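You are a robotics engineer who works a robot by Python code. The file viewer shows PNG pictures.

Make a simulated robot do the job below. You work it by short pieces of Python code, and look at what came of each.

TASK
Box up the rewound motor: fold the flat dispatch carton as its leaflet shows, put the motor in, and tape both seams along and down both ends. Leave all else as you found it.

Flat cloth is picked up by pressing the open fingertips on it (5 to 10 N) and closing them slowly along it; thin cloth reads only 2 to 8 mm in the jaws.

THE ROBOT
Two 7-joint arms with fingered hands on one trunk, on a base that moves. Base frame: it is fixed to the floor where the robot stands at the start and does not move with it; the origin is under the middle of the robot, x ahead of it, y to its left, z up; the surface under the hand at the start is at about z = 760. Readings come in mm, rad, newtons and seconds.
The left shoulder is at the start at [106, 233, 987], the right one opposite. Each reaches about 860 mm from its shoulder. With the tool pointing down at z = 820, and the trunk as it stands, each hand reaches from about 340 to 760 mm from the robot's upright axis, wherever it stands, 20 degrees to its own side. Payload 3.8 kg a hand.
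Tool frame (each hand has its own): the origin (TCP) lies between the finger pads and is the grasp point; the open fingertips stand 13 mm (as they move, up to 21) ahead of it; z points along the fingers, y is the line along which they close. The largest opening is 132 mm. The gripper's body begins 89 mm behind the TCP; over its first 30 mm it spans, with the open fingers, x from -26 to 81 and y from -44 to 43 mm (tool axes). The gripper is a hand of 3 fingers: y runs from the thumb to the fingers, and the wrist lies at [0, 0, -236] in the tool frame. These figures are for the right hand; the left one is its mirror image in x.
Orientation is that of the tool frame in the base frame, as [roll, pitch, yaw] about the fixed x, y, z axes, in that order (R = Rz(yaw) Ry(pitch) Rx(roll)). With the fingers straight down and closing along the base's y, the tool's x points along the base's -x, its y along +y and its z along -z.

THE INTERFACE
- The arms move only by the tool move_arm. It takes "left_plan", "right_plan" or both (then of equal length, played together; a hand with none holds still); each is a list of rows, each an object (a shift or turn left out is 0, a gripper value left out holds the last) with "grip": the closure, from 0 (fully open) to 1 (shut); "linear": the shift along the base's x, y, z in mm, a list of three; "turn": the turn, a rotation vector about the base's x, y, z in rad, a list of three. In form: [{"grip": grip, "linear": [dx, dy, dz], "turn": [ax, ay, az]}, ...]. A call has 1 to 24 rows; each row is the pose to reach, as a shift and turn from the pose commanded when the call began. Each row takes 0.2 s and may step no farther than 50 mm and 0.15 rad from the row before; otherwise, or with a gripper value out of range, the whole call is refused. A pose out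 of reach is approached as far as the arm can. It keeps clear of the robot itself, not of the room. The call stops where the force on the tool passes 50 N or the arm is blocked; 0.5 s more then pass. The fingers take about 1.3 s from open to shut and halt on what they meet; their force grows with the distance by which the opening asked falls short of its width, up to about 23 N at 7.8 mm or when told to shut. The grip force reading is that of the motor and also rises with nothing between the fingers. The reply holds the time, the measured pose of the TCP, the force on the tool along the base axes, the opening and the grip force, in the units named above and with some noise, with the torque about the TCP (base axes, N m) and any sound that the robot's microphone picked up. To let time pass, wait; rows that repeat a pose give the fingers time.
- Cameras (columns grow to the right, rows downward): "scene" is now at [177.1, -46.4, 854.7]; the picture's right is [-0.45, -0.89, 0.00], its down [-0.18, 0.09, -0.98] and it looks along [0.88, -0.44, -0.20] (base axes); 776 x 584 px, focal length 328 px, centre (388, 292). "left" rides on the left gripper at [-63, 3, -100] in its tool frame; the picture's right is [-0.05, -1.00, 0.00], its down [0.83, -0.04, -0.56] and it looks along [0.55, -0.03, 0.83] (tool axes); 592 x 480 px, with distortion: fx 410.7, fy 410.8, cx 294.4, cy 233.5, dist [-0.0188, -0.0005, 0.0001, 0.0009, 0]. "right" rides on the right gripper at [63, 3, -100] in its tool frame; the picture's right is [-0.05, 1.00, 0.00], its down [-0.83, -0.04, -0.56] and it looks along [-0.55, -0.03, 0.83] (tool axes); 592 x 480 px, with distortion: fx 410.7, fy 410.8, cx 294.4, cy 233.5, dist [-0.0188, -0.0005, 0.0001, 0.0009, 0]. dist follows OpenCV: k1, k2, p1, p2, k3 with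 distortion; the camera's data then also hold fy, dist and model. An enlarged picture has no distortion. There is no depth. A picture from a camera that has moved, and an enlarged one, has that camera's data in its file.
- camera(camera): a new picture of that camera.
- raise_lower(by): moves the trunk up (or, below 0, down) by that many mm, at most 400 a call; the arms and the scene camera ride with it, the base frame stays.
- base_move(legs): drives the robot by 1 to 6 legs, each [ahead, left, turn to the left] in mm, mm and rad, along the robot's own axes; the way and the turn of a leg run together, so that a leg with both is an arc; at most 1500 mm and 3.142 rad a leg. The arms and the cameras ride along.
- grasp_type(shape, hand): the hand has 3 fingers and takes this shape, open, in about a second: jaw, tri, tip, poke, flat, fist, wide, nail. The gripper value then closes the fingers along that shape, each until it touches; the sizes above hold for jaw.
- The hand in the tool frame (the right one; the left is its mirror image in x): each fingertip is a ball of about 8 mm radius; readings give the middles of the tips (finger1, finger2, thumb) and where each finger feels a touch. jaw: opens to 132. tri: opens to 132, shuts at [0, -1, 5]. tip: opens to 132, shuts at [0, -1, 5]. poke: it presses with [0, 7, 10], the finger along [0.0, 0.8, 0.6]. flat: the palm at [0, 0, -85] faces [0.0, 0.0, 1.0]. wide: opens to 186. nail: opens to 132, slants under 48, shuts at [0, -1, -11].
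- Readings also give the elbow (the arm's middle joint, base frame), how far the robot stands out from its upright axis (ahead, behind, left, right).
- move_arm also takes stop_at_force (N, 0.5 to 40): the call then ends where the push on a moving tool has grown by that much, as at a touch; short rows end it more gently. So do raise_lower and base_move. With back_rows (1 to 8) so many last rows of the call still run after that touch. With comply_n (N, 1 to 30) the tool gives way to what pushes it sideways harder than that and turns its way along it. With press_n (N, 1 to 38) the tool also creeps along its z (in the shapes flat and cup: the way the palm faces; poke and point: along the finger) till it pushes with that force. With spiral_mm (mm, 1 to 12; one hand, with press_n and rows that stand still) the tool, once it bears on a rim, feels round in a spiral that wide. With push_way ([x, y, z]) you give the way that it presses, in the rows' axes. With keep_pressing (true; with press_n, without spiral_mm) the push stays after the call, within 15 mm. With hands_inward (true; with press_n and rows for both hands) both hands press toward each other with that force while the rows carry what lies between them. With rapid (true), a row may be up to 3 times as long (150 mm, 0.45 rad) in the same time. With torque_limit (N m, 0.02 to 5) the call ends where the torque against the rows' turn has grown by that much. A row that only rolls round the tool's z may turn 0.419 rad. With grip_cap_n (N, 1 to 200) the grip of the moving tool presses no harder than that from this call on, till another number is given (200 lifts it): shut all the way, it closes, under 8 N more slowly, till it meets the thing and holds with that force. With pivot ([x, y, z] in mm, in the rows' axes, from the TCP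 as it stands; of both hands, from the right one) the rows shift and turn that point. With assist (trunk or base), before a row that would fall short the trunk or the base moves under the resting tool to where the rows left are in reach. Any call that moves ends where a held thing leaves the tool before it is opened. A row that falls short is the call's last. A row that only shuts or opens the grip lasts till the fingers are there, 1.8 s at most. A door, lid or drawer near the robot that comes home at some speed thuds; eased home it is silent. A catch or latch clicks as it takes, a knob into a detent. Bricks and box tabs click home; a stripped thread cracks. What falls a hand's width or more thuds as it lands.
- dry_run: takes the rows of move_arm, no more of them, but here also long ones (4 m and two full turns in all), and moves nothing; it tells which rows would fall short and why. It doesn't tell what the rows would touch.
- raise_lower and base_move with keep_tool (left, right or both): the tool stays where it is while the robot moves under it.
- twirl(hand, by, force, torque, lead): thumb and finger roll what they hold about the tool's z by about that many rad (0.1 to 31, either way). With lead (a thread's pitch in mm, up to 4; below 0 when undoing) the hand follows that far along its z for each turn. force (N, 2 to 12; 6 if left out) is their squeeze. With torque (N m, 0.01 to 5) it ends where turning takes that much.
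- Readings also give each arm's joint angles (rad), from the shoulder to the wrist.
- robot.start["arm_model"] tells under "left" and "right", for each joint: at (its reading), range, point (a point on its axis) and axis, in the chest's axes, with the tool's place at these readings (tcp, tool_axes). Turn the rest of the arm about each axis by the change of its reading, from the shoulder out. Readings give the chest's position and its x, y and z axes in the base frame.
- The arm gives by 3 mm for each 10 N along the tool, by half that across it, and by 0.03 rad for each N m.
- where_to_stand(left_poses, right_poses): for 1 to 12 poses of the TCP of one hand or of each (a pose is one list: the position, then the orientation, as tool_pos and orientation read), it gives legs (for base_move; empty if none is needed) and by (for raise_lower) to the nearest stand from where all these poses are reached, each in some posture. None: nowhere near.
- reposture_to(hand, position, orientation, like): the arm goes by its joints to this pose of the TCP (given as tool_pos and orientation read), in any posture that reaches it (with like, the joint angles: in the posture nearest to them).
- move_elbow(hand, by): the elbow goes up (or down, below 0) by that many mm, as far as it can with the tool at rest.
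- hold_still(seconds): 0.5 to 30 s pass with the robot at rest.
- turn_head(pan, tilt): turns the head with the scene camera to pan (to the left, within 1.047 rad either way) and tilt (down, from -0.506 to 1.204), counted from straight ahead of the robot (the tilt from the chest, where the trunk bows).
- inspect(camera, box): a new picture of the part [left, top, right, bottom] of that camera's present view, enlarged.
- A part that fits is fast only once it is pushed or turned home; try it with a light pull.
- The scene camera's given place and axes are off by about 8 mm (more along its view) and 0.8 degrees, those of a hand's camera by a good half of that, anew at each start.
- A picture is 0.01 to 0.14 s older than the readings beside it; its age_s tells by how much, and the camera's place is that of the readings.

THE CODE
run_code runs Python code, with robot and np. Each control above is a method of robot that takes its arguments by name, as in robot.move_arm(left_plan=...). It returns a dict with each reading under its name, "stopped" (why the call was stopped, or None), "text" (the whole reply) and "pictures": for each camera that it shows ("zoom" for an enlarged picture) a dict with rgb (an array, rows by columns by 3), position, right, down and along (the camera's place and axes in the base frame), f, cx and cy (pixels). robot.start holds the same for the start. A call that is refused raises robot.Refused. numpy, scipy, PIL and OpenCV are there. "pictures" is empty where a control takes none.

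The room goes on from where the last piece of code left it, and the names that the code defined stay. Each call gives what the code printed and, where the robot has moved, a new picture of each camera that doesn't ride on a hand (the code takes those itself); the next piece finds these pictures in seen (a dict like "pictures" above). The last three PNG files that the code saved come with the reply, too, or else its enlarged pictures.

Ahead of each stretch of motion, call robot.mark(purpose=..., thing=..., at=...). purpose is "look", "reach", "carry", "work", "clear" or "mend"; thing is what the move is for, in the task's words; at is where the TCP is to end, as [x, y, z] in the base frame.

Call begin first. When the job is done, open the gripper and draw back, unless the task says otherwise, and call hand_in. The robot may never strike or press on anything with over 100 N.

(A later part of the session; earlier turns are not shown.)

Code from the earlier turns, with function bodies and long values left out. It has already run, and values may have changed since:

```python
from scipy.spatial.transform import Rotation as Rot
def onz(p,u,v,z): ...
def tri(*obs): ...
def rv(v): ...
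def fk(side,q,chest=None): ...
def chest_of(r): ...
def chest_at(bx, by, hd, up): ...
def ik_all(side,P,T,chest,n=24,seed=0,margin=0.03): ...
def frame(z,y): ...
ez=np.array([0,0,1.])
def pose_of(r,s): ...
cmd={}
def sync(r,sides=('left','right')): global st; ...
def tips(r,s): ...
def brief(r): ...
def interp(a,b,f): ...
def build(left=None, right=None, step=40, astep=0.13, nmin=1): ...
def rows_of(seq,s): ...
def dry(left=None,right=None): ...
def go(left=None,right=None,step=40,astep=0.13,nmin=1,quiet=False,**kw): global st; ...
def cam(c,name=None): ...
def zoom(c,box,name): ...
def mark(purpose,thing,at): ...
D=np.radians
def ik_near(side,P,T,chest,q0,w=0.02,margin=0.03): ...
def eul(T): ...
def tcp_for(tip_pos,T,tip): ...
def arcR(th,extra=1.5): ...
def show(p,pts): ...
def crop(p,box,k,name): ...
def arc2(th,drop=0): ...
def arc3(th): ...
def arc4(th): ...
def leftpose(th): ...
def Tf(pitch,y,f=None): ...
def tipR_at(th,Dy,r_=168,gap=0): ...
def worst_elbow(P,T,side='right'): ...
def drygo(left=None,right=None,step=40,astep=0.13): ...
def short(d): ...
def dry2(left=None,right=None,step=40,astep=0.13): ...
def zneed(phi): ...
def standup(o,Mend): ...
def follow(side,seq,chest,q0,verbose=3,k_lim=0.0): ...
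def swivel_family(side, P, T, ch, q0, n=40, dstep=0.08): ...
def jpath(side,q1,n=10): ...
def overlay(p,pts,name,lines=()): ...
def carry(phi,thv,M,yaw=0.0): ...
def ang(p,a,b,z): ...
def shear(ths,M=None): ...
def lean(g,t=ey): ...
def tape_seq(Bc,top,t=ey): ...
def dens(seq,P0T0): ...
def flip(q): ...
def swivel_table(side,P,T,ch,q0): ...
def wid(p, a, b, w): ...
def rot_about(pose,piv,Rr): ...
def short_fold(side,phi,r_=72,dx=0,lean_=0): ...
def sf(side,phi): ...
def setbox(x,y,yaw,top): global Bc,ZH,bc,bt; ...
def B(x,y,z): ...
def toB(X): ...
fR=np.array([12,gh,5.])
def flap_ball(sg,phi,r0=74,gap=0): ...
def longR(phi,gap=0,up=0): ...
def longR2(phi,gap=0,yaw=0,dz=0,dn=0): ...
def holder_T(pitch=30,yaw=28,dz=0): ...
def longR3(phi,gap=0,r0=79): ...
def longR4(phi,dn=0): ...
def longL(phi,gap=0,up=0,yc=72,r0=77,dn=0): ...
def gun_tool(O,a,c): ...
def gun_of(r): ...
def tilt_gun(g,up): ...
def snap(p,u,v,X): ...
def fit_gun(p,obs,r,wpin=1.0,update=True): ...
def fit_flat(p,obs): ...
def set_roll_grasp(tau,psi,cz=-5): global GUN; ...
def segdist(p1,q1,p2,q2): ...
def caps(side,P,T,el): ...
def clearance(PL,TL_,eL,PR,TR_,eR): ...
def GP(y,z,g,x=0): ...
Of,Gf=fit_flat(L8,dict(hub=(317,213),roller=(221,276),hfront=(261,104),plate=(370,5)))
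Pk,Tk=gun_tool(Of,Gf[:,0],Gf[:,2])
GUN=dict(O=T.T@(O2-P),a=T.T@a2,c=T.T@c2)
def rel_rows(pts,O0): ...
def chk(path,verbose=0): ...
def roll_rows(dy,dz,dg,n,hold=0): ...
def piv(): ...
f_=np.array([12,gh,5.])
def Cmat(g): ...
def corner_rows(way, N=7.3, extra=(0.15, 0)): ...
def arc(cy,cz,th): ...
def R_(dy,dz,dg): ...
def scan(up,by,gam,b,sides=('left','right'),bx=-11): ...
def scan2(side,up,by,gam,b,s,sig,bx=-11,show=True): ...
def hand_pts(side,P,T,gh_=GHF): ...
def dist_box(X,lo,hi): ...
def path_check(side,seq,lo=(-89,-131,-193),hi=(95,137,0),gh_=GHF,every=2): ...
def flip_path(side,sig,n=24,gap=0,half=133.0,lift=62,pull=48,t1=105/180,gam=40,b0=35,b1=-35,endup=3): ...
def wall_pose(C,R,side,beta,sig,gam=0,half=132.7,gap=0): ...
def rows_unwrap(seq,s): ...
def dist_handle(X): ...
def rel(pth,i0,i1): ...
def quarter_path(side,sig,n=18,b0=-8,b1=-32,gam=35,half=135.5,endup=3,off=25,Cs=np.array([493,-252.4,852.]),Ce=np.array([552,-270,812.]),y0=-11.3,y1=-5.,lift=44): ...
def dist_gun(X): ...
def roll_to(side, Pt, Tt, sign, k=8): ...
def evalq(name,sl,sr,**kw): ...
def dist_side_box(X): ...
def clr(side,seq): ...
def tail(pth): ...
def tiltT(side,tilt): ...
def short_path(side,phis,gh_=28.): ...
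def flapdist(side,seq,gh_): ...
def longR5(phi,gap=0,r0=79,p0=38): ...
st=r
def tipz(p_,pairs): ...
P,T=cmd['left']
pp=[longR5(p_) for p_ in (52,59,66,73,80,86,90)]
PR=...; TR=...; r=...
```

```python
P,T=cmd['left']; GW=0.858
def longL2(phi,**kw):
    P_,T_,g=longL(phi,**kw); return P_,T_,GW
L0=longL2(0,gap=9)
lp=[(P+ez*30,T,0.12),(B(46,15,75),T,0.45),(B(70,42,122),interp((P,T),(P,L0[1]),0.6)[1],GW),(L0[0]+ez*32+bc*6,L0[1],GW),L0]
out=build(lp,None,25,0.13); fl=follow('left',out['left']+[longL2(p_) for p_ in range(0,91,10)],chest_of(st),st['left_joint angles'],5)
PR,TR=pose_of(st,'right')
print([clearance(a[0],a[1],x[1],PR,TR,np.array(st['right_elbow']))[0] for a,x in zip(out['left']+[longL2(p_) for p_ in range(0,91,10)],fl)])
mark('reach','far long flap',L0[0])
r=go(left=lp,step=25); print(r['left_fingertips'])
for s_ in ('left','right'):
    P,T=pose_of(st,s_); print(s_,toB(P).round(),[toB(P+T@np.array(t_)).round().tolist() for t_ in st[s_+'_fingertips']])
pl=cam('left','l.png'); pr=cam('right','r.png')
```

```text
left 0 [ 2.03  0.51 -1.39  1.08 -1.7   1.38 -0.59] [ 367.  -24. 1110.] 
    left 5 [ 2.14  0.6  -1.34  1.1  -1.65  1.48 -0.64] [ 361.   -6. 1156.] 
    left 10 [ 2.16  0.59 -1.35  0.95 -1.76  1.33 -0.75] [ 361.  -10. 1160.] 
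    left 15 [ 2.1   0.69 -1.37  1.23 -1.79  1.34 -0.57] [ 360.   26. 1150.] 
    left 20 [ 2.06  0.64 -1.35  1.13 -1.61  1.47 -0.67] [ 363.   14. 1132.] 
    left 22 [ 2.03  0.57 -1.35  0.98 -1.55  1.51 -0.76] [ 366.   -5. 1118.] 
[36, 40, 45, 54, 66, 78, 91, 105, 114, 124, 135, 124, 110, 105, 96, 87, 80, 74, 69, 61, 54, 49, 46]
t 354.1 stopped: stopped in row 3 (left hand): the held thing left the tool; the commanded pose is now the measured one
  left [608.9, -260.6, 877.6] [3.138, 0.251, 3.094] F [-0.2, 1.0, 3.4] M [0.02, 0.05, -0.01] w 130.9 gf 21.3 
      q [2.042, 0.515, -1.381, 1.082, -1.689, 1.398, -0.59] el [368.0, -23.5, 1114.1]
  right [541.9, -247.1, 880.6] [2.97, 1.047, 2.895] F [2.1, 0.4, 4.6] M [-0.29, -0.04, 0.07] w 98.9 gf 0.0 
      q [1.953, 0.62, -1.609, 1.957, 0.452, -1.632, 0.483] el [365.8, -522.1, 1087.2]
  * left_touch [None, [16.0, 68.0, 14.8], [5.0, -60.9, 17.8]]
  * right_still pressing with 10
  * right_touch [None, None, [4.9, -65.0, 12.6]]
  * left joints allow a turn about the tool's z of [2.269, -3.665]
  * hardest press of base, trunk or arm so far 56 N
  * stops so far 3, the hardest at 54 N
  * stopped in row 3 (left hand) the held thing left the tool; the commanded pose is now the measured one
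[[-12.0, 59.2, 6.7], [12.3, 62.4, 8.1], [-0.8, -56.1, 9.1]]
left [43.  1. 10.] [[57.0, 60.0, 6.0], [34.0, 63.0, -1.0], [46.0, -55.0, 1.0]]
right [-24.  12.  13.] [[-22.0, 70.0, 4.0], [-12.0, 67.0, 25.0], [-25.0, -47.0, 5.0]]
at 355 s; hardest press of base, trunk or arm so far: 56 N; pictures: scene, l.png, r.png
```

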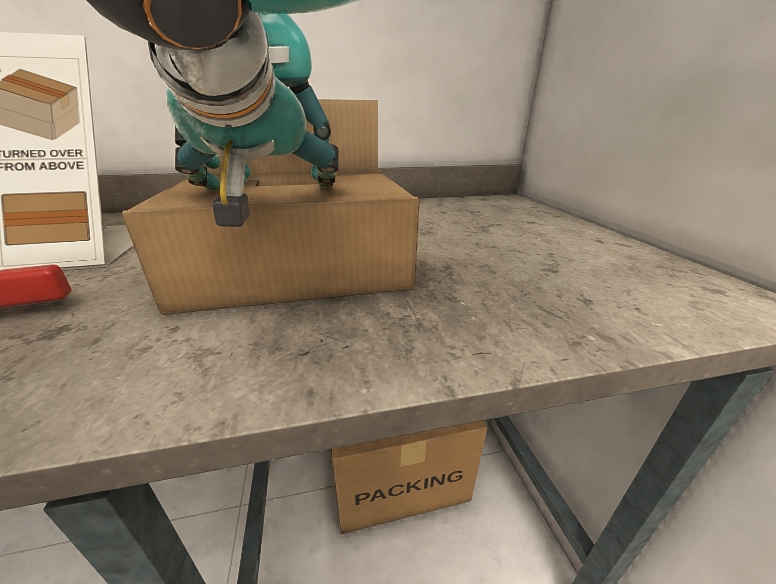

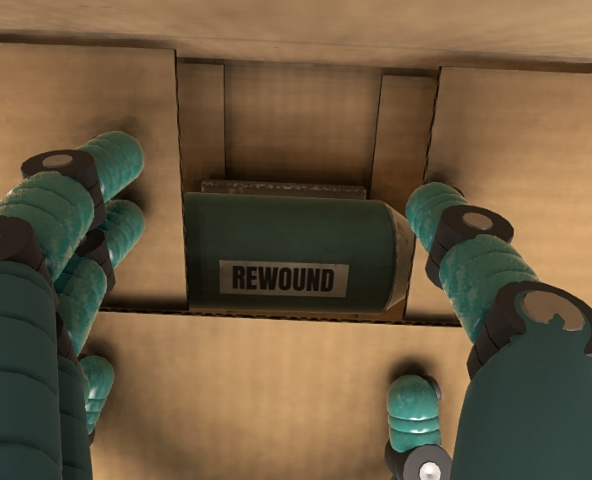

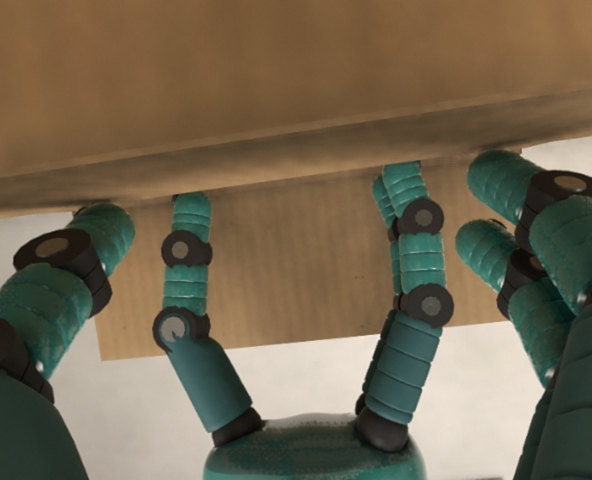

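```python
P,T=cmd['left']
r=go(left=[(P+ez*15,T,0.3),(P+ez*40,T,0.3)],step=25,quiet=True); print(r['stopped'],r['left_force'],r['right_force'])
lp=[(B(50,18,85),T,0.6),(B(70,42,122),interp((P,T),(P,L0[1]),0.6)[1],GW),(L0[0]+ez*32+bc*6,L0[1],GW),L0]
r=go(left=lp,step=25); print(r['left_fingertips'])
for s_ in ('left','right'):
    P,T=pose_of(st,s_); print(s_,toB(P).round(),[toB(P+T@np.array(t_)).round().tolist() for t_ in st[s_+'_fingertips']])
pl=cam('left','l.png'); pr=cam('right','r.png')
```

```text
None [-1.3, -0.4, 0.0] [0.5, -0.3, 9.3]
t 357.8 stopped: None
  left [685.6, -214.0, 956.7] [3.136, 0.483, 3.101] F [-0.4, 0.4, -0.1] M [0.01, -0.01, -0.01] w 30.6 gf 2.2 
      q [2.11, 0.604, -1.368, 1.014, -1.791, 1.304, -0.696] el [363.6, 0.2, 1144.9]
  right [541.9, -247.0, 880.1] [2.981, 1.053, 2.903] F [-0.9, 0.8, 8.9] M [-0.53, -0.04, -0.05] w 98.9 gf 0.1 
      q [1.951, 0.614, -1.611, 1.951, 0.45, -1.637, 0.48] el [364.7, -517.6, 1087.6]
  * right_still pressing with 10
  * right_touch [[15.3, 61.0, 14.7], None, [4.2, -65.8, 13.2]]
  * left joints allow a turn about the tool's z of [2.269, -4.014]
  * hardest press of base, trunk or arm so far 56 N
  * stops so far 3, the hardest at 54 N
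[[-12.6, 19.9, 4.9], [12.1, 20.0, 4.7], [-0.4, -24.5, 3.9]]
left [118.  51.  89.] [[131.0, 71.0, 90.0], [109.0, 71.0, 79.0], [120.0, 26.0, 85.0]]
right [-24.  12.  12.] [[-22.0, 71.0, 4.0], [-12.0, 67.0, 25.0], [-24.0, -47.0, 5.0]]
at 358 s; hardest press of base, trunk or arm so far: 56 N; pictures: scene, l.png, r.png
```

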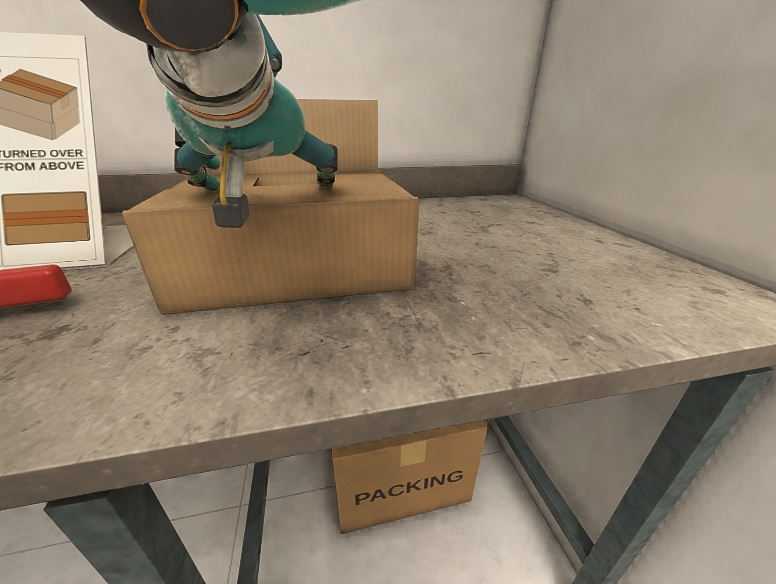

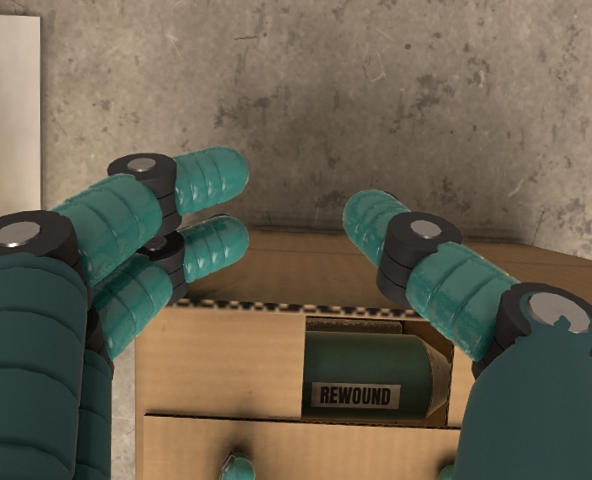

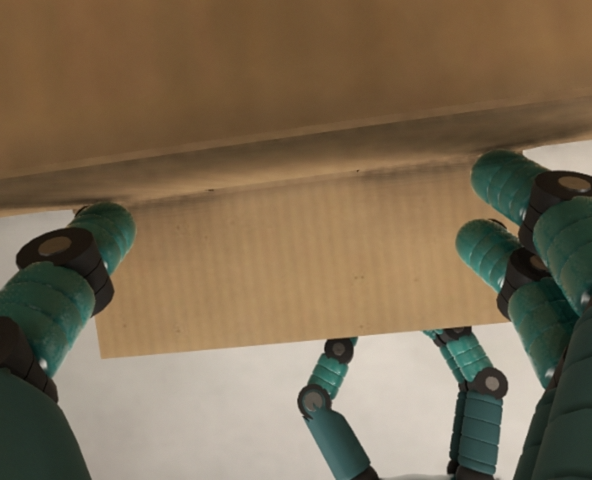

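```python
mark('work','fold the far long flap',longL2(90)[0])
r=go(left=[longL2(p_,dn=3) for p_ in (0,7,14,21,28,35)],step=25)
pl=cam('left','l.png'); pr=cam('right','r.png')
```

```text
t 359.6 stopped: None
  left [634.7, -211.4, 939.8] [3.138, 0.389, 3.093] F [6.2, -2.5, 3.2] M [0.02, -0.08, -0.14] w 26.8 gf 0.1 
      q [2.089, 0.682, -1.361, 1.223, -1.744, 1.381, -0.593] el [360.8, 24.4, 1144.8]
  right [542.0, -246.9, 880.1] [2.981, 1.051, 2.901] F [-0.9, 1.5, 9.9] M [-0.67, -0.05, -0.1] w 98.4 gf 0.0 
      q [1.951, 0.613, -1.611, 1.953, 0.45, -1.639, 0.48] el [364.7, -517.6, 1087.6]
  * left_touch [None, [16.9, 20.9, 11.8], None]
  * right_still pressing with 10
  * right_touch [None, None, [4.8, -64.7, 13.1]]
  * left joints allow a turn about the tool's z of [2.269, -3.665]
  * hardest press of base, trunk or arm so far 56 N
  * stops so far 3, the hardest at 54 N
at 360 s; hardest press of base, trunk or arm so far: 56 N; pictures: scene, l.png, r.png
```

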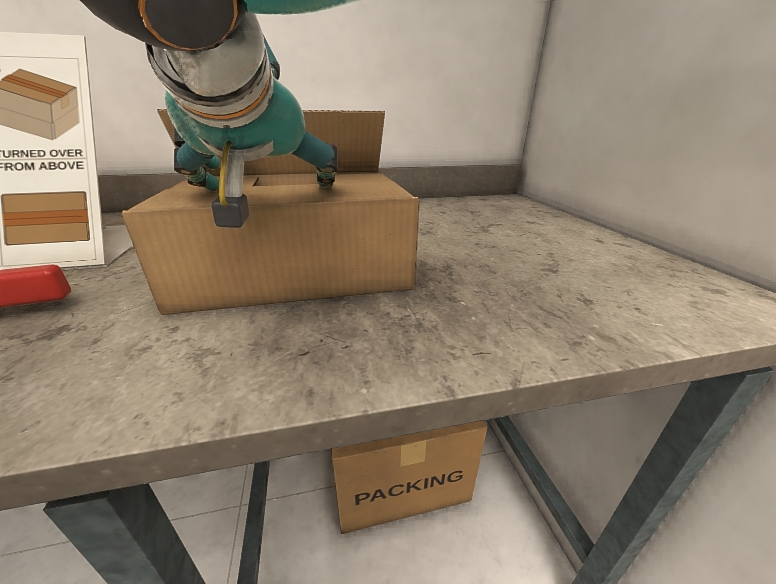

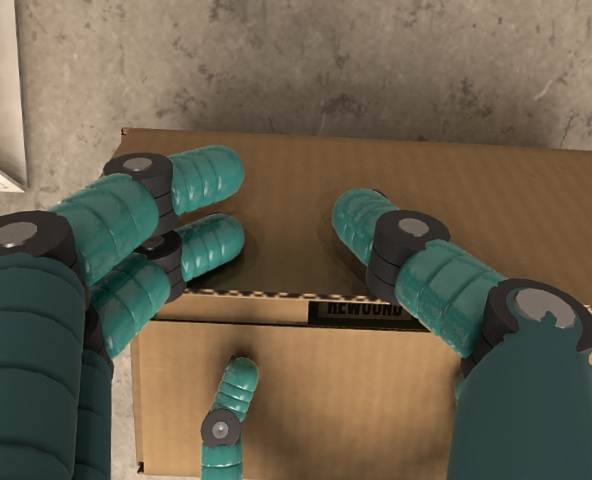

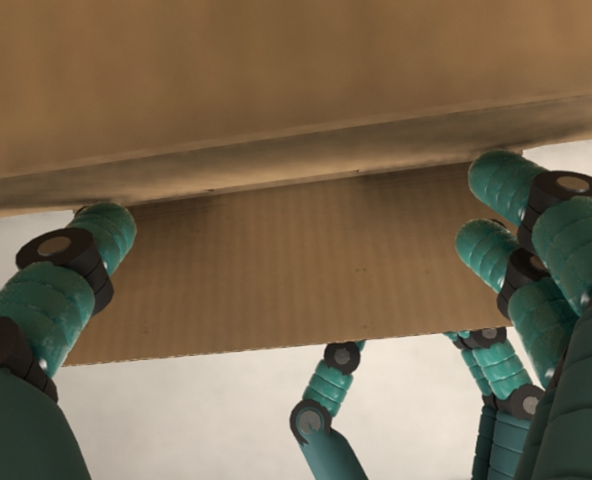

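```python
r=go(left=[longL2(p_,dn=3+3*(p_-35)/55) for p_ in (42,49,56,63,70,77,83,87,90)],step=25)
for s_ in ('left','right'):
    P,T=pose_of(st,s_); print(s_,toB(P).round(),[toB(P+T@np.array(t_)).round().tolist() for t_ in st[s_+'_fingertips']])
pl=cam('left','l.png'); pr=cam('right','r.png')
```

```text
t 361.8 stopped: None
  left [604.1, -210.2, 881.7] [3.14, 0.09, 3.102] F [0.4, -1.0, 4.3] M [0.13, 0.04, 0.02] w 27.3 gf 0.0 
      q [2.023, 0.564, -1.346, 0.977, -1.564, 1.513, -0.757] el [366.2, -7.2, 1113.9]
  right [542.0, -247.0, 880.1] [2.978, 1.052, 2.902] F [0.2, -0.4, 9.6] M [-0.59, -0.05, 0.05] w 99.2 gf 0.2 
      q [1.951, 0.614, -1.611, 1.951, 0.449, -1.635, 0.48] el [367.2, -517.9, 1085.3]
  * left_touch [None, [16.3, 21.8, 14.5], None]
  * right_still pressing with 10
  * right_touch [[16.1, 61.5, 13.4], None, [5.4, -65.4, 13.0]]
  * left joints allow a turn about the tool's z of [2.094, -3.665]
  * hardest press of base, trunk or arm so far 56 N
  * stops so far 3, the hardest at 54 N
left [36. 51. 14.] [[49.0, 71.0, 10.0], [24.0, 73.0, 8.0], [37.0, 29.0, 10.0]]
right [-24.  12.  12.] [[-22.0, 70.0, 3.0], [-12.0, 67.0, 25.0], [-24.0, -47.0, 5.0]]
at 362 s; hardest press of base, trunk or arm so far: 56 N; pictures: scene, l.png, r.png
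```

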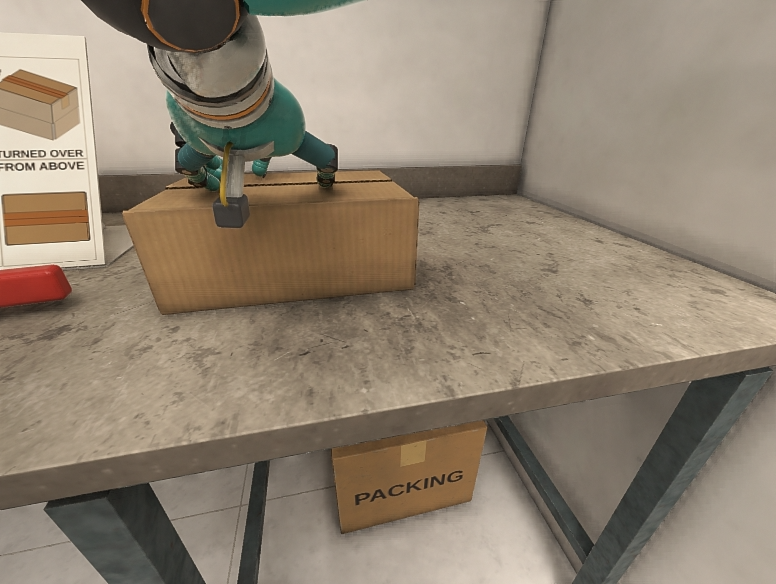

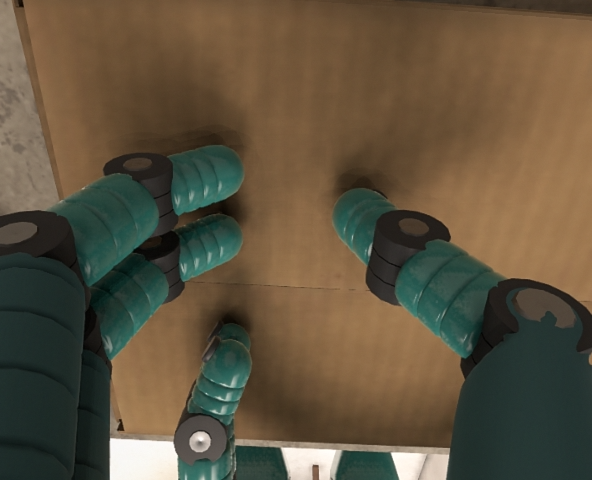

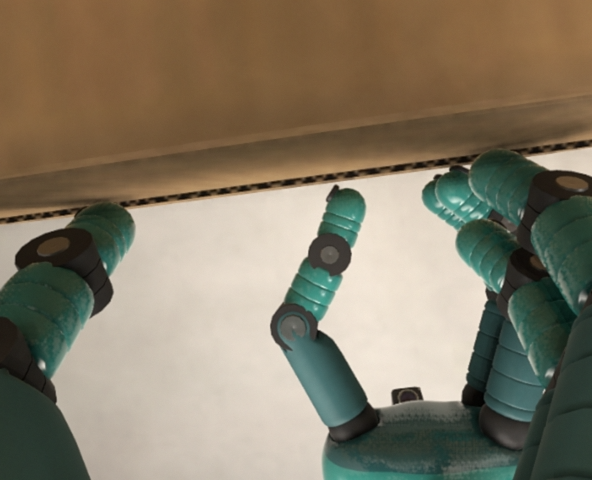

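```python
mark('work','press both long flaps flush and hold them with the right hand',B(5,15,14))
r=robot.move_arm(left_plan=[{'linear':[0,0,-2.]},{'linear':[0,0,-4.]}]+[{'linear':[0,0,-4.]}]*3,press_n=8,push_way=[0,0,-1],keep_pressing=True); sync(r); print(r['left_force'],r['right_force'])
for s_ in ('left','right'):
    P,T=pose_of(st,s_); print(s_,toB(P).round(),[toB(P+T@np.array(t_)).round(1).tolist() for t_ in st[s_+'_fingertips']])
zs=zoom('scene',[120,150,430,230],'z1.png'); pr=cam('right','r.png')
PR,TR=pose_of(st,'right'); Tc=holder_T(30,0,0)
print(np.degrees(Rot.from_matrix(TR@Tc.T).as_rotvec()))
fr=follow('right',[(PR+TR@fR-holder_T(30,y_,0)@fR,holder_T(30,y_,0)) for y_ in (0,9,18,26)],chest_of(st),st['right_joint angles'],1)
```

```text
[-0.3, 1.3, 8.5] [0.9, -0.6, 7.9]
left [37. 51. 11.] [[49.3, 71.1, 7.0], [25.0, 71.7, 4.5], [37.0, 28.9, 6.8]]
right [-25.  12.  12.] [[-22.2, 69.9, 3.4], [-12.3, 66.5, 25.0], [-24.5, -47.5, 5.5]]
[-0.75 -0.74 -0.15]
    right 0 [ 1.95  0.62 -1.6   1.95  0.45 -1.62  0.48] [ 364. -523. 1087.] 
    right 1 [ 1.95  0.72 -1.63  2.    0.39 -1.44  0.4 ] [ 359. -553. 1096.] 
    right 2 [ 1.94  0.81 -1.65  2.01  0.35 -1.23  0.32] [ 352. -581. 1102.] 
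    right 3 [ 1.94  0.88 -1.67  2.    0.32 -1.02  0.25] [ 345. -601. 1108.]
at 363 s; hardest press of base, trunk or arm so far: 56 N; pictures: scene, z1.png, r.png
```

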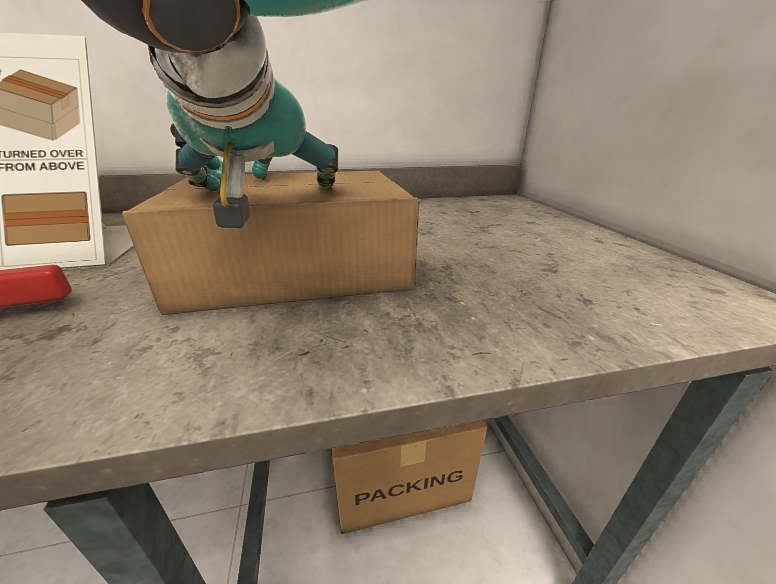

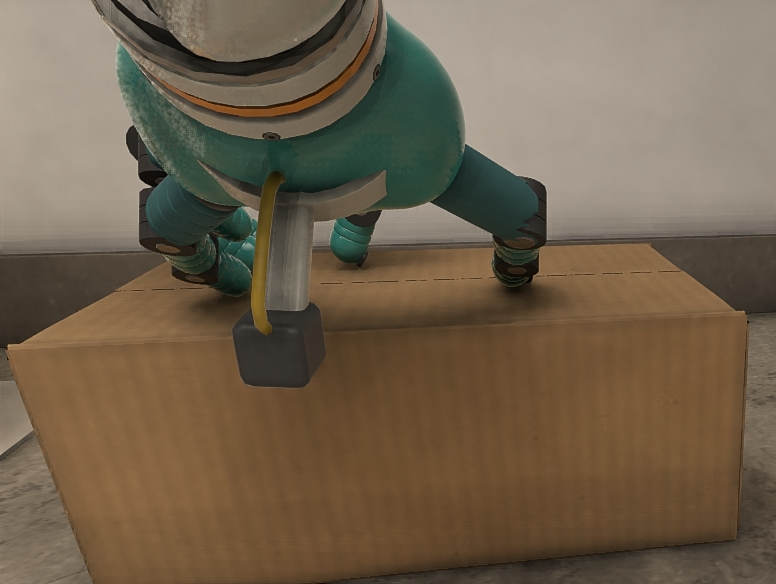

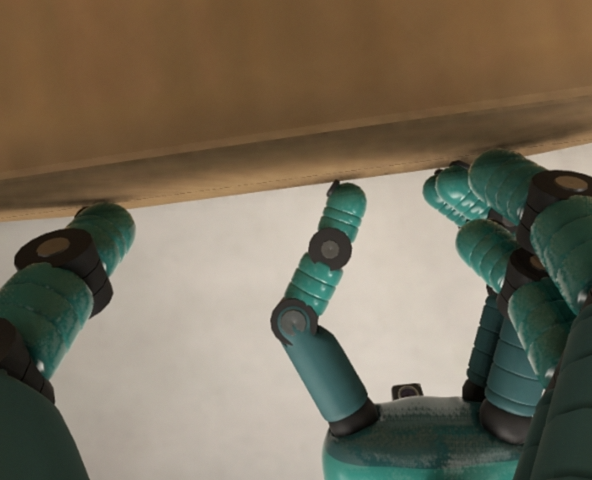

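```python
seqT=[holder_T(30,0,5),holder_T(30,2,10),holder_T(30,8,10),holder_T(30,14,10),holder_T(30,20,10),holder_T(30,25,10),holder_T(30,26,6),holder_T(30,26,3),holder_T(30,26,2),holder_T(30,26,2),holder_T(30,26,2)]
rows=[{'linear':[0,0,0],'turn':[float(x) for x in Rot.from_matrix(T_@Tc.T).as_rotvec()]} for T_ in seqT]
r=robot.move_arm(right_plan=rows,pivot=[float(x) for x in TR@fR],press_n=11,push_way=[0,0,-1],keep_pressing=True); sync(r); brief(r)
for s_ in ('left','right'):
    P,T=pose_of(st,s_); print(s_,toB(P).round(),[toB(P+T@np.array(t_)).round(1).tolist() for t_ in st[s_+'_fingertips']])
zs=zoom('scene',[120,150,430,230],'z1.png'); pl=cam('left','l.png')
PR,TR=pose_of(st,'right')
for q,e in swivel_family('right',PR,TR,chest_of(st),st['right_joint angles'])[::3]: print('    ',q,e.round())
```

```text
t 365.3 stopped: None
  left [604.4, -210.0, 878.7] [3.137, 0.088, 3.102] F [-0.6, 1.9, 9.6] M [0.22, 0.16, -0.01] w 27.2 gf 0.0 
      q [2.019, 0.562, -1.347, 0.976, -1.567, 1.513, -0.757] el [365.7, -6.7, 1113.6]
  right [568.6, -245.0, 879.4] [2.983, 1.061, -2.907] F [4.0, -1.4, 10.9] M [0.19, -0.01, 0.01] w 99.0 gf 0.0 
      q [1.922, 0.883, -1.655, 1.997, 0.284, -1.025, 0.223] el [346.8, -604.4, 1098.6]
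  * left_mean force [-0.82, 1.05, 8.21]
  * left_still pressing with 8
  * left_touch [None, [15.7, 19.8, 13.9], None]
  * right_mean force [2.74, -1.35, 9.74]
  * right_still pressing with 11
  * right_touch [[15.8, 61.7, 13.5], None, [4.6, -65.0, 12.7]]
  * right joints allow a turn about the tool's z of [4.712, -4.189]
  * hardest press of base, trunk or arm so far 56 N
  * stops so far 3, the hardest at 54 N
left [37. 51. 11.] [[49.3, 71.3, 7.0], [25.0, 71.9, 4.5], [37.0, 29.1, 6.8]]
right [ 2. 15. 11.] [[-22.0, 68.2, 2.4], [-11.6, 69.4, 23.9], [29.2, -37.8, 4.9]]
     [ 0.87 -0.31 -0.    1.97 -0.11 -1.31 -1.73] [ 148. -359.  807.]
     [ 0.9  -0.03 -0.2   1.97 -0.   -1.32 -1.42] [ 182. -437.  797.]
     [ 0.98  0.25 -0.4   1.97  0.1  -1.31 -1.1 ] [ 221. -510.  816.]
     [ 1.11  0.49 -0.62  1.98  0.18 -1.27 -0.79] [ 260. -569.  861.]
     [ 1.29  0.69 -0.87  1.99  0.24 -1.21 -0.49] [ 294. -607.  923.]
     [ 1.51  0.82 -1.15  2.    0.28 -1.14 -0.22] [ 320. -622.  992.]
     [ 1.75  0.88 -1.45  2.    0.28 -1.07  0.05] [ 337. -617. 1059.]
     [ 2.    0.88 -1.76  2.    0.27 -1.    0.32] [ 346. -597. 1122.]
     [ 2.23  0.8  -2.05  2.    0.23 -0.94  0.6 ] [ 346. -560. 1180.]
     [ 2.43  0.67 -2.31  1.99  0.18 -0.89  0.91] [ 338. -509. 1228.]
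     [ 2.59  0.48 -2.54  1.98  0.1  -0.85  1.26] [ 320. -446. 1262.]
at 365 s; hardest press of base, trunk or arm so far: 56 N; pictures: scene, z1.png, l.png
```

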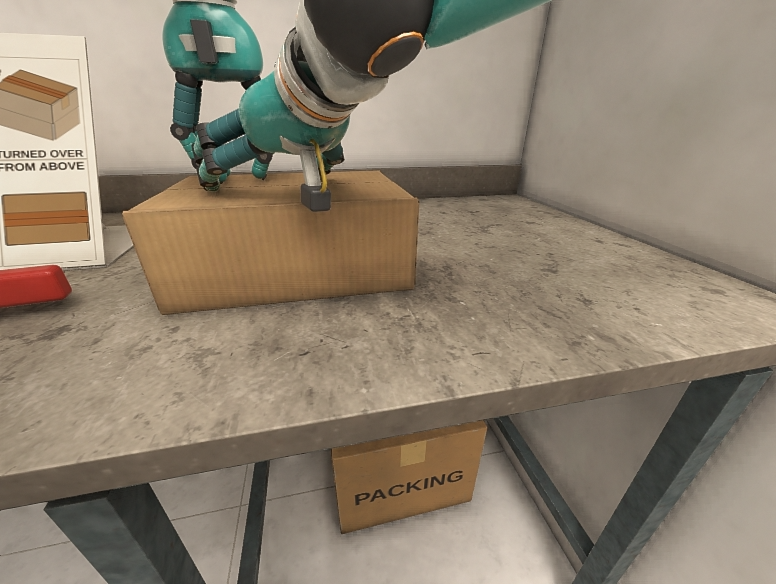

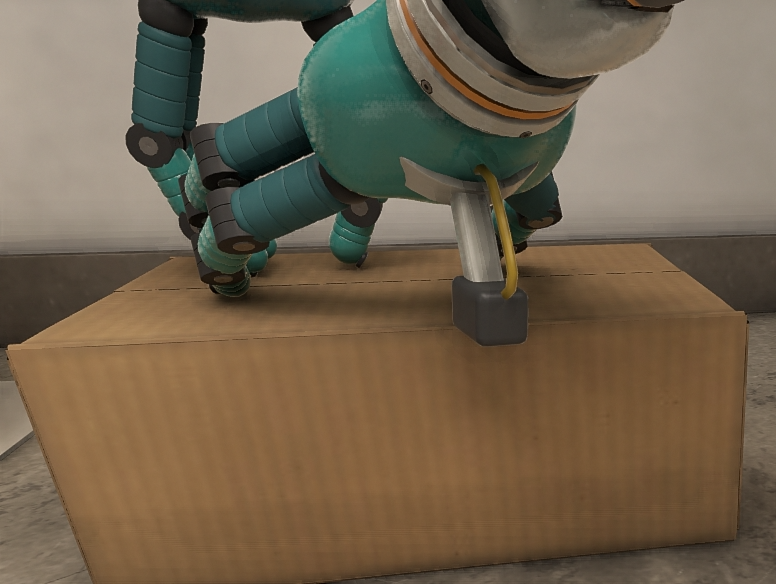

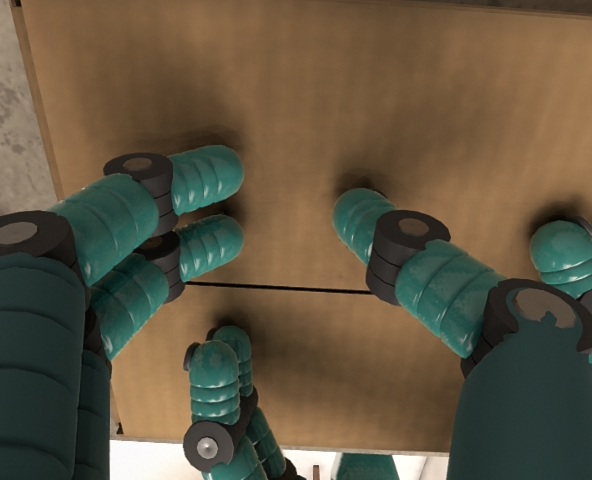

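```python
mark('work','hold both long flaps, elbow out of the gun arm\'s way',PR)
r=robot.move_elbow(hand='right',by=-235); sync(r); brief(r)
r=robot.move_arm(right_plan=[{'linear':[0,0,0]}]*4,press_n=15,push_way=[0,0,-1],keep_pressing=True); sync(r); brief(r)
for s_ in ('left','right'):
    P,T=pose_of(st,s_); print(s_,toB(P).round(),[toB(P+T@np.array(t_)).round(1).tolist() for t_ in st[s_+'_fingertips']])
pl=cam('left','l.png'); print(r['chest position'],r['robot x, y, heading'])
```

```text
t 367.3 stopped: None
  left [604.4, -210.0, 878.7] [3.138, 0.09, 3.102] F [0.4, -0.6, 8.0] M [0.18, 0.11, 0.0] w 27.2 gf 0.0 
      q [2.021, 0.564, -1.347, 0.977, -1.567, 1.513, -0.757] el [365.7, -6.7, 1113.6]
  right [569.5, -244.0, 880.5] [2.988, 1.058, -2.907] F [3.3, -0.9, 10.2] M [-0.1, -0.16, -0.16] w 98.4 gf 0.1 
      q [1.14, 0.517, -0.653, 1.979, 0.188, -1.271, -0.745] el [264.1, -574.0, 869.8]
  * left_still pressing with 8
  * left_touch [None, [16.7, 20.0, 14.3], None]
  * right_touch [[15.8, 62.7, 12.5], None, [4.8, -65.2, 12.9]]
  * hardest press of base, trunk or arm so far 56 N
  * stops so far 3, the hardest at 54 N
t 368.5 stopped: None
  left [604.4, -210.1, 878.7] [3.138, 0.09, 3.102] F [0.0, -0.1, 8.1] M [0.13, 0.09, -0.02] w 27.3 gf 0.2 
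      q [2.021, 0.564, -1.347, 0.977, -1.567, 1.511, -0.759] el [365.7, -6.7, 1113.6]
  right [569.1, -243.9, 880.6] [2.982, 1.066, -2.909] F [2.0, -1.6, 15.7] M [0.03, -0.13, -0.04] w 99.1 gf 0.0 
      q [1.134, 0.52, -0.651, 1.981, 0.19, -1.257, -0.747] el [266.9, -576.3, 864.6]
  * left_mean force [-0.02, 0.54, 7.58]
  * left_still pressing with 8
  * left_touch [None, [16.3, 19.8, 14.0], None]
  * right_mean force [1.83, -2.12, 14.11]
  * right_still pressing with 15
  * right_touch [[16.2, 61.3, 14.3], None, [4.2, -64.5, 12.8]]
  * right joints allow a turn about the tool's z of [2.269, -4.189]
  * hardest press of base, trunk or arm so far 56 N
  * stops so far 3, the hardest at 54 N
left [37. 51. 11.] [[49.3, 71.2, 7.0], [25.0, 71.8, 4.5], [37.0, 29.0, 6.8]]
right [ 3. 16. 13.] [[-21.6, 69.1, 4.4], [-11.2, 70.5, 25.2], [29.6, -36.7, 6.1]]
[-3.7, -252.0, 1087.0] [-37.0, -253.9, -0.002]
at 369 s; hardest press of base, trunk or arm so far: 56 N; pictures: scene, l.png
```

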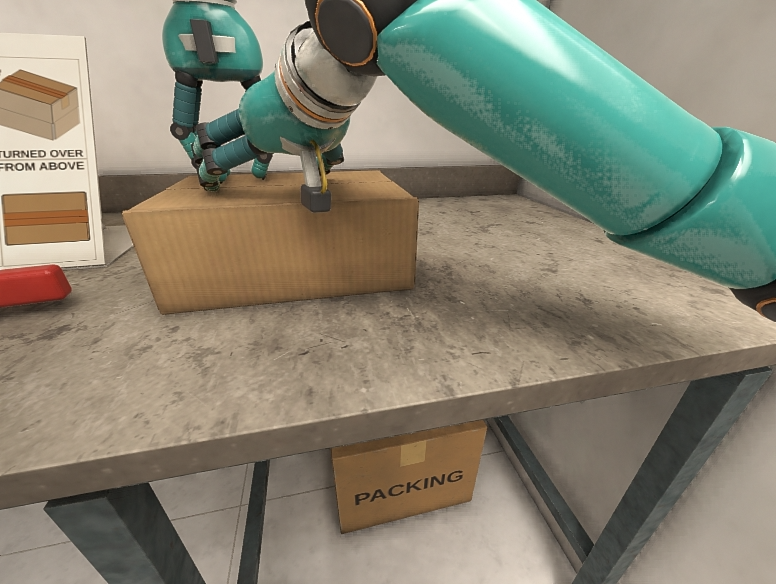

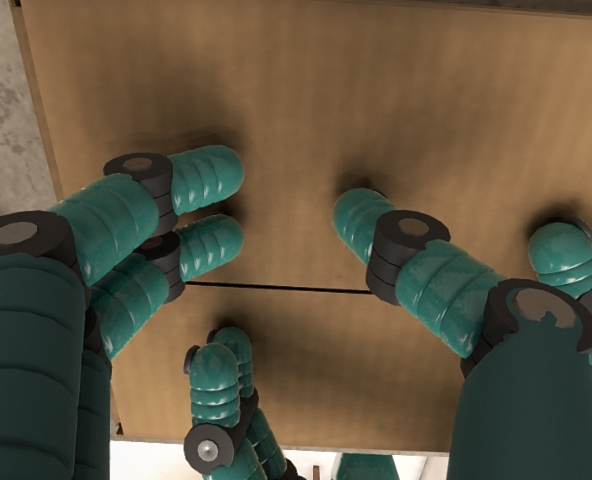

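```python
print('seam',[toB(onz(pl,*uv,863.5)).round(1) for uv in ((190,284),(365,292))],'left flap end',toB(onz(pl,22,3,865)).round(1),toB(onz(pl,123,430,865)).round(1),'wall',toB(onz(pl,13,10,861)).round(1))
GUN_old=dict(GUN); set_roll_grasp(50,15)
ch=chest_of(st); PL,TL=pose_of(st,'left'); PR,TR=pose_of(st,'right')
Pg,Tg=Pk+np.array([1,3,0]),Tk
lp=[(PL+ez*45,TL,None),(np.array([585,-100,950.]),interp((PL,TL),(PL,Tg),0.25)[1],0.3),(Pg-Tg[:,2]*70+ez*45,Tg,0.29),(Pg,Tg,0.29)]
fl=follow('left',dens(lp,(PL,TL)),ch,st['left_joint angles'],5)
print(short(dry2(left=lp)))
G0=GP(-165,-30,8,0)
cp=[(Pg+ez*60,Tg,None),(np.array([480,85,930.]),interp((Pg,Tg),G0[:2],0.4)[1],None),(np.array([545,0,1015.]),GP(0,0,25)[1],None),GP(0,105,15),GP(-170,70,8),G0,GP(-143,-62,4),GP(-143,-5,4),GP(-130,9,4),GP(-74,9,6)]
seq=dens(cp,(Pg,Tg)); f2=follow('left',seq,ch,fl[-1][0],4)
print([clearance(a[0],a[1],x[1],PR,TR,np.array(st['right_elbow']))[0] for a,x in zip(seq,f2)])
Th=holder_T(30,8); Ph=B(-56,8,5)-Th@((f_+t_0)/2) if 't_0' in globals() else B(-56,8,5)-Th@((fR+np.array([0,-58.5,4.]))/2)
fr=follow('right',dens([(Ph,Th,None)],(PR,TR)),ch,st['right_joint angles'],5)
lp2=[GP(108,9,38),GP(131,9,50),GP(146,-8,62),GP(146,-64,62),GP(148,-64,36)]
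seq=dens(lp2,cp[-1][:2]); f3=follow('left',seq,ch,f2[-1][0],3); print([clearance(a[0],a[1],x[1],Ph,Th,fr[-1][1])[0] for a,x in zip(seq,f3)])
```

```text
seam [array([ 2.8, 86.2, -4.5]), array([ 2.5, 22.3, -4.5])] left flap end [ 90.5 123.5  -3. ] [-79.4 122.2  -3. ] wall [ 88.7 128.7  -7. ]
    left 0 [ 2.05  0.58 -1.34  0.98 -1.55  1.54 -0.76] [ 365.   -5. 1125.] 
    left 5 [ 2.12  0.72 -1.4   1.01 -1.52  1.8  -1.29] [ 357.   33. 1157.] 
    left 10 [ 2.12  0.88 -1.58  1.36 -1.59  1.87 -1.66] [ 344.   82. 1161.] 
    left 15 [ 2.11  1.05 -1.75  1.79 -1.8   1.88 -1.98] [ 320.  135. 1164.] 
    left 20 [ 1.84  1.15 -1.81  1.85 -2.16  1.74 -2.15] [ 299.  181. 1104.] 
every row is in reach
    left 0 [ 1.9   1.19 -1.79  1.89 -2.12  1.77 -2.18] [ 293.  186. 1121.] 
    left 4 [ 1.99  1.3  -1.64  1.94 -1.94  1.78 -1.98] [ 273.  203. 1153.] 
    left 8 [ 2.01  1.4  -1.47  1.99 -1.8   1.71 -1.64] [ 249.  221. 1169.] 
    left 12 [ 2.    1.47 -1.35  1.95 -1.68  1.53 -1.35] [ 230.  235. 1174.] 
    left 16 [ 1.97  1.55 -1.27  1.98 -1.65  1.31 -1.  ] [ 209.  249. 1175.] 
    left 20 [ 1.92  1.6  -1.22  2.06 -1.78  1.07 -0.5 ] [ 193.  258. 1173.] 
    left 24 [ 2.14  1.15 -1.23  1.95 -1.88  1.41 -0.24] [ 300.  154. 1192.] 
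    left 28 [ 2.34  0.67 -1.28  1.55 -1.88  1.56 -0.22] [ 341.    2. 1225.] 
    left 32 [ 2.44  0.14 -1.36  0.96 -1.91  1.55 -0.31] [ 310. -168. 1207.] 
    left 36 [ 2.31 -0.02 -1.46  0.85 -2.    1.44 -0.24] [ 304. -203. 1147.] 
    left 40 [ 2.36  0.05 -1.45  0.93 -1.97  1.52 -0.29] [ 310. -187. 1171.] 
    left 42 [ 2.31  0.3  -1.45  1.28 -1.98  1.54 -0.17] [ 341. -114. 1183.] 
[121, 134, 145, 157, 159, 155, 155, 157, 163, 170, 180, 190, 185, 176, 169, 164, 161, 160, 160, 162, 166, 151, 141, 125, 110, 102, 104, 111, 108, 96, 92, 98, 112, 116, 94, 70, 45, 18, 40, 61, 72, 60, 41]
    right 0 [ 1.12  0.46 -0.68  2.04  0.06 -1.41 -0.66] [ 261. -558.  858.] 
    right 2 [ 1.11  0.33 -0.76  2.11 -0.17 -1.71 -0.53] [ 253. -519.  842.] 
    left 0 [ 2.27  0.45 -1.43  1.47 -1.99  1.5  -0.1 ] [ 352.  -62. 1185.] 
    left 3 [ 2.13  0.89 -1.34  1.86 -2.02  1.32 -0.03] [ 340.   85. 1173.] 
    left 6 [ 1.94  1.3  -1.23  2.01 -1.92  1.01 -0.15] [ 271.  204. 1155.] 
    left 9 [ 1.7   1.56 -1.2   1.99 -1.66  0.55 -0.37] [ 202.  261. 1139.] 
    left 12 [ 1.52  1.56 -1.26  1.94 -1.57  0.28 -0.52] [ 195.  269. 1114.] 
    left 15 [ 1.71  1.42 -1.26  2.03 -2.03  0.74 -0.16] [ 238.  240. 1122.] 
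    left 16 [ 1.78  1.35 -1.27  2.04 -2.07  0.9  -0.15] [ 257.  224. 1125.] 
[76, 61, 50, 58, 81, 103, 123, 131, 141, 143, 150, 132, 116, 102, 89, 78, 69]
at 369 s; hardest press of base, trunk or arm so far: 56 N; pictures: scene
```

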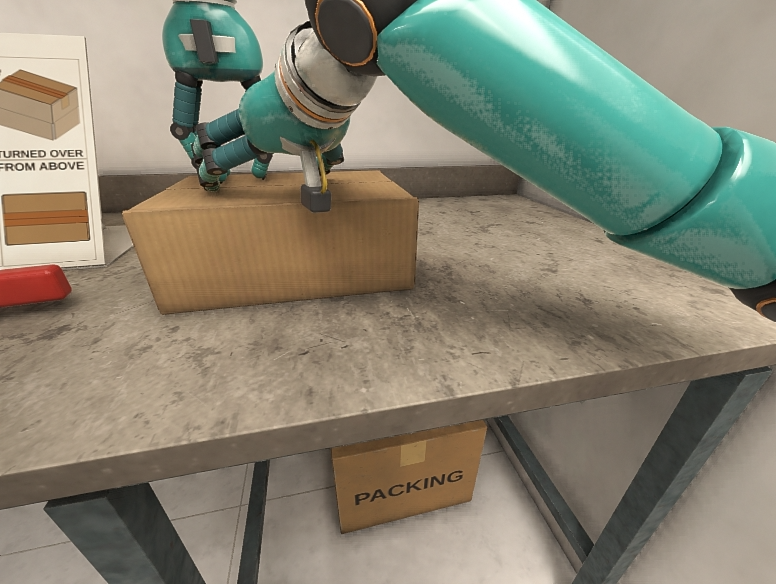

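```python
mark('reach','tape gun',Pg)
cmd['left']=(PL-ez*4,TL)
r=go(left=lp[:3],step=35); sync(r,('left',))
r=robot.grasp_type(shape='jaw',hand='left'); st=r; print(r['left_fingertips'],r['left_gripper_width'],r['right_force'],r.get('right_still pressing with'))
pl=cam('left','l.png'); zs=zoom('scene',[120,150,430,230],'z1.png')
```

```text
t 373.2 stopped: None
  left [466.2, 92.8, 883.9] [3.139, -0.872, 1.352] F [0.5, 0.3, 0.4] M [0.01, -0.02, 0.03] w 131.8 gf 0.0 
      q [2.238, 1.089, -2.021, 1.957, -1.859, 1.758, -2.065] el [311.8, 141.5, 1191.0]
  right [567.9, -242.6, 880.5] [2.977, 1.061, -2.912] F [0.3, -1.1, 14.7] M [0.11, -0.05, 0.08] w 99.0 gf 0.0 
      q [1.133, 0.518, -0.649, 1.983, 0.192, -1.26, -0.749] el [267.2, -571.9, 871.8]
  * right_still pressing with 15
  * right_touch [[16.4, 60.7, 13.6], None, [4.8, -64.6, 12.1]]
  * left joints allow a turn about the tool's z of [0.873, -5.061]
  * hardest press of base, trunk or arm so far 56 N
  * stops so far 3, the hardest at 54 N
[[-12.3, 73.9, 4.9], [11.8, 73.5, 5.3], [-0.5, -74.9, 4.8]] 131.8 [0.8, 0.0, 14.6] 15
at 374 s; hardest press of base, trunk or arm so far: 56 N; pictures: scene, l.png, z1.png
```

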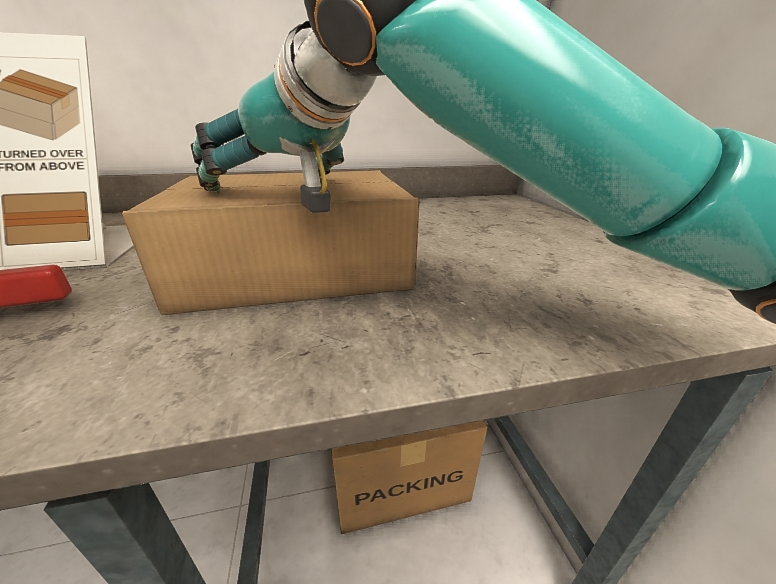

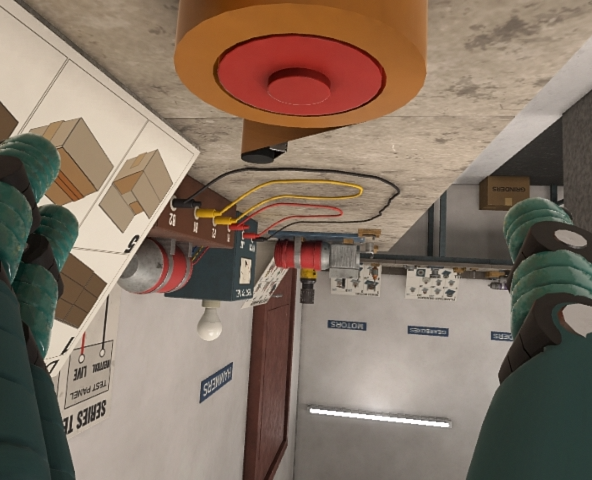

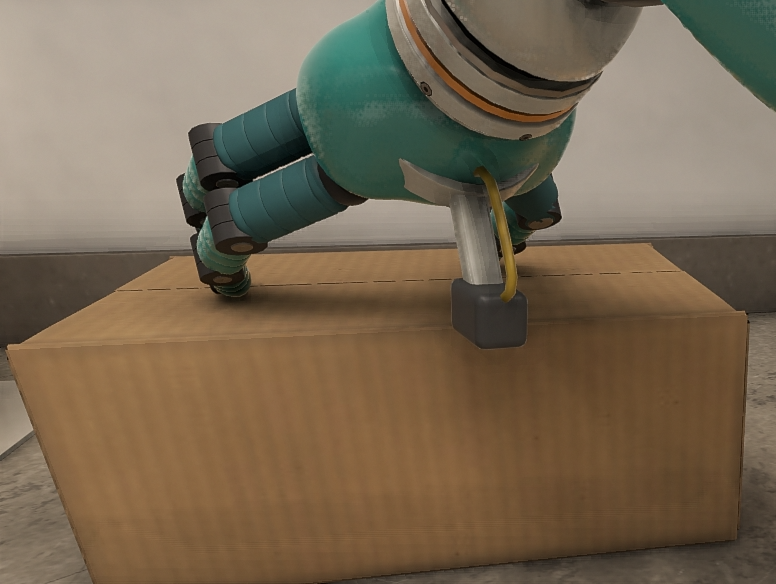

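```python
z2=zoom('left',[160,0,440,180],'z2.png')
Of2,Gf2=fit_flat(pl,{'hub':(299,91),'roller':(259,156)}); print(Of2,Gf2)
print('roll centre',Of2+Gf2@np.array([106,62,0]),'before',Of+Gf@np.array([106,62,0]))
Q=np.array([onz(pl,u,v,811.5)[:2] for u,v in [(174,62),(427,70),(300,127),(215,108),(390,112),(300,4),(230,15),(380,20)]])
s_=np.linalg.lstsq(np.c_[2*Q,np.ones(len(Q))],(Q**2).sum(1),rcond=None)[0]; print(s_[:2],np.sqrt(s_[2]+s_[0]**2+s_[1]**2))
Pg,Tg=gun_tool(Of2,Gf2[:,0],-ez); print(Pg,Pk,np.degrees(Rot.from_matrix(Tg@Tk.T).as_rotvec()))
```

```text
flat fit [527.77 264.4 ] 5.265571790843742 0.6694714205539185
[527.77 264.4  787.5 ] [[ 0.11 -0.99  0.  ]
 [-0.99 -0.11  0.  ]
 [ 0.    0.   -1.  ]]
roll centre [478.22 152.04 787.5 ] before [476.73 145.44 787.5 ]
[478.16 152.12] 54.538088074162665
[477.81 148.61 793.07] [476.07 142.05 793.07] [-0.  -0.   4.2]
at 374 s; hardest press of base, trunk or arm so far: 56 N; pictures: z2.png
```

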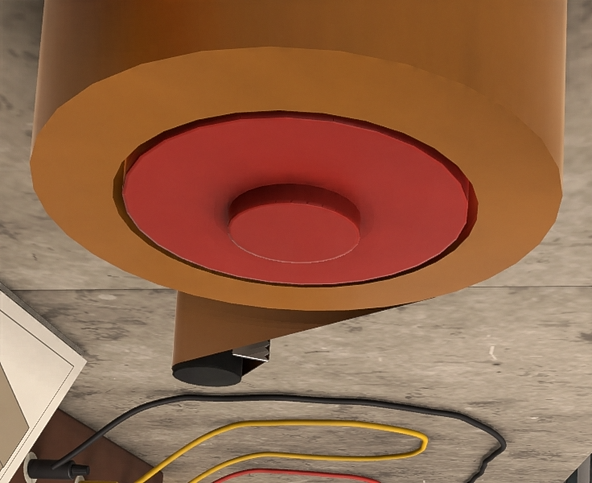

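```python
mark('reach','tape gun',Pg)
r=go(left=[(Pg-Tg[:,2]*28+ez*12,Tg,0.0),(Pg,Tg,0.0)],step=22,quiet=True); print(r['left_force'],r['left_tool_pos'],r['stopped'])
r=robot.move_arm(left_plan=[{'grip':1.0}]); st=r; brief(r)
Pk2=pose_of(r,'left'); pl=cam('left','l.png')
```

```text
[-0.5, 0.0, 0.2] [477.8, 147.3, 792.2] None
t 377.8 stopped: None
  left [477.8, 147.2, 792.6] [-3.137, -0.875, 1.421] F [0.1, 0.4, 0.2] M [-0.06, 0.05, 0.03] w 100.0 gf 22.9 
      q [2.042, 1.059, -2.094, 1.777, -1.976, 1.6, -2.04] el [318.0, 147.5, 1141.5]
  right [568.1, -242.5, 880.4] [2.981, 1.064, -2.909] F [1.5, -0.3, 14.4] M [0.02, -0.11, -0.07] w 97.7 gf 0.2 
      q [1.127, 0.517, -0.651, 1.979, 0.185, -1.257, -0.747] el [267.8, -574.3, 868.8]
  * left_mean force [0.28, 0.04, -0.05]
  * left_touch [[-11.4, 53.0, 5.9], [10.6, 52.1, 5.2], [0.2, -54.0, 1.8]]
  * right_mean force [0.73, -0.7, 14.85]
  * right_still pressing with 15
  * right_touch [[16.8, 61.1, 13.4], None, [5.1, -65.5, 12.8]]
  * left joints allow a turn about the tool's z of [1.047, -5.236]
  * hardest press of base, trunk or arm so far 56 N
  * stops so far 3, the hardest at 54 N
at 378 s; hardest press of base, trunk or arm so far: 56 N; pictures: scene, l.png
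```

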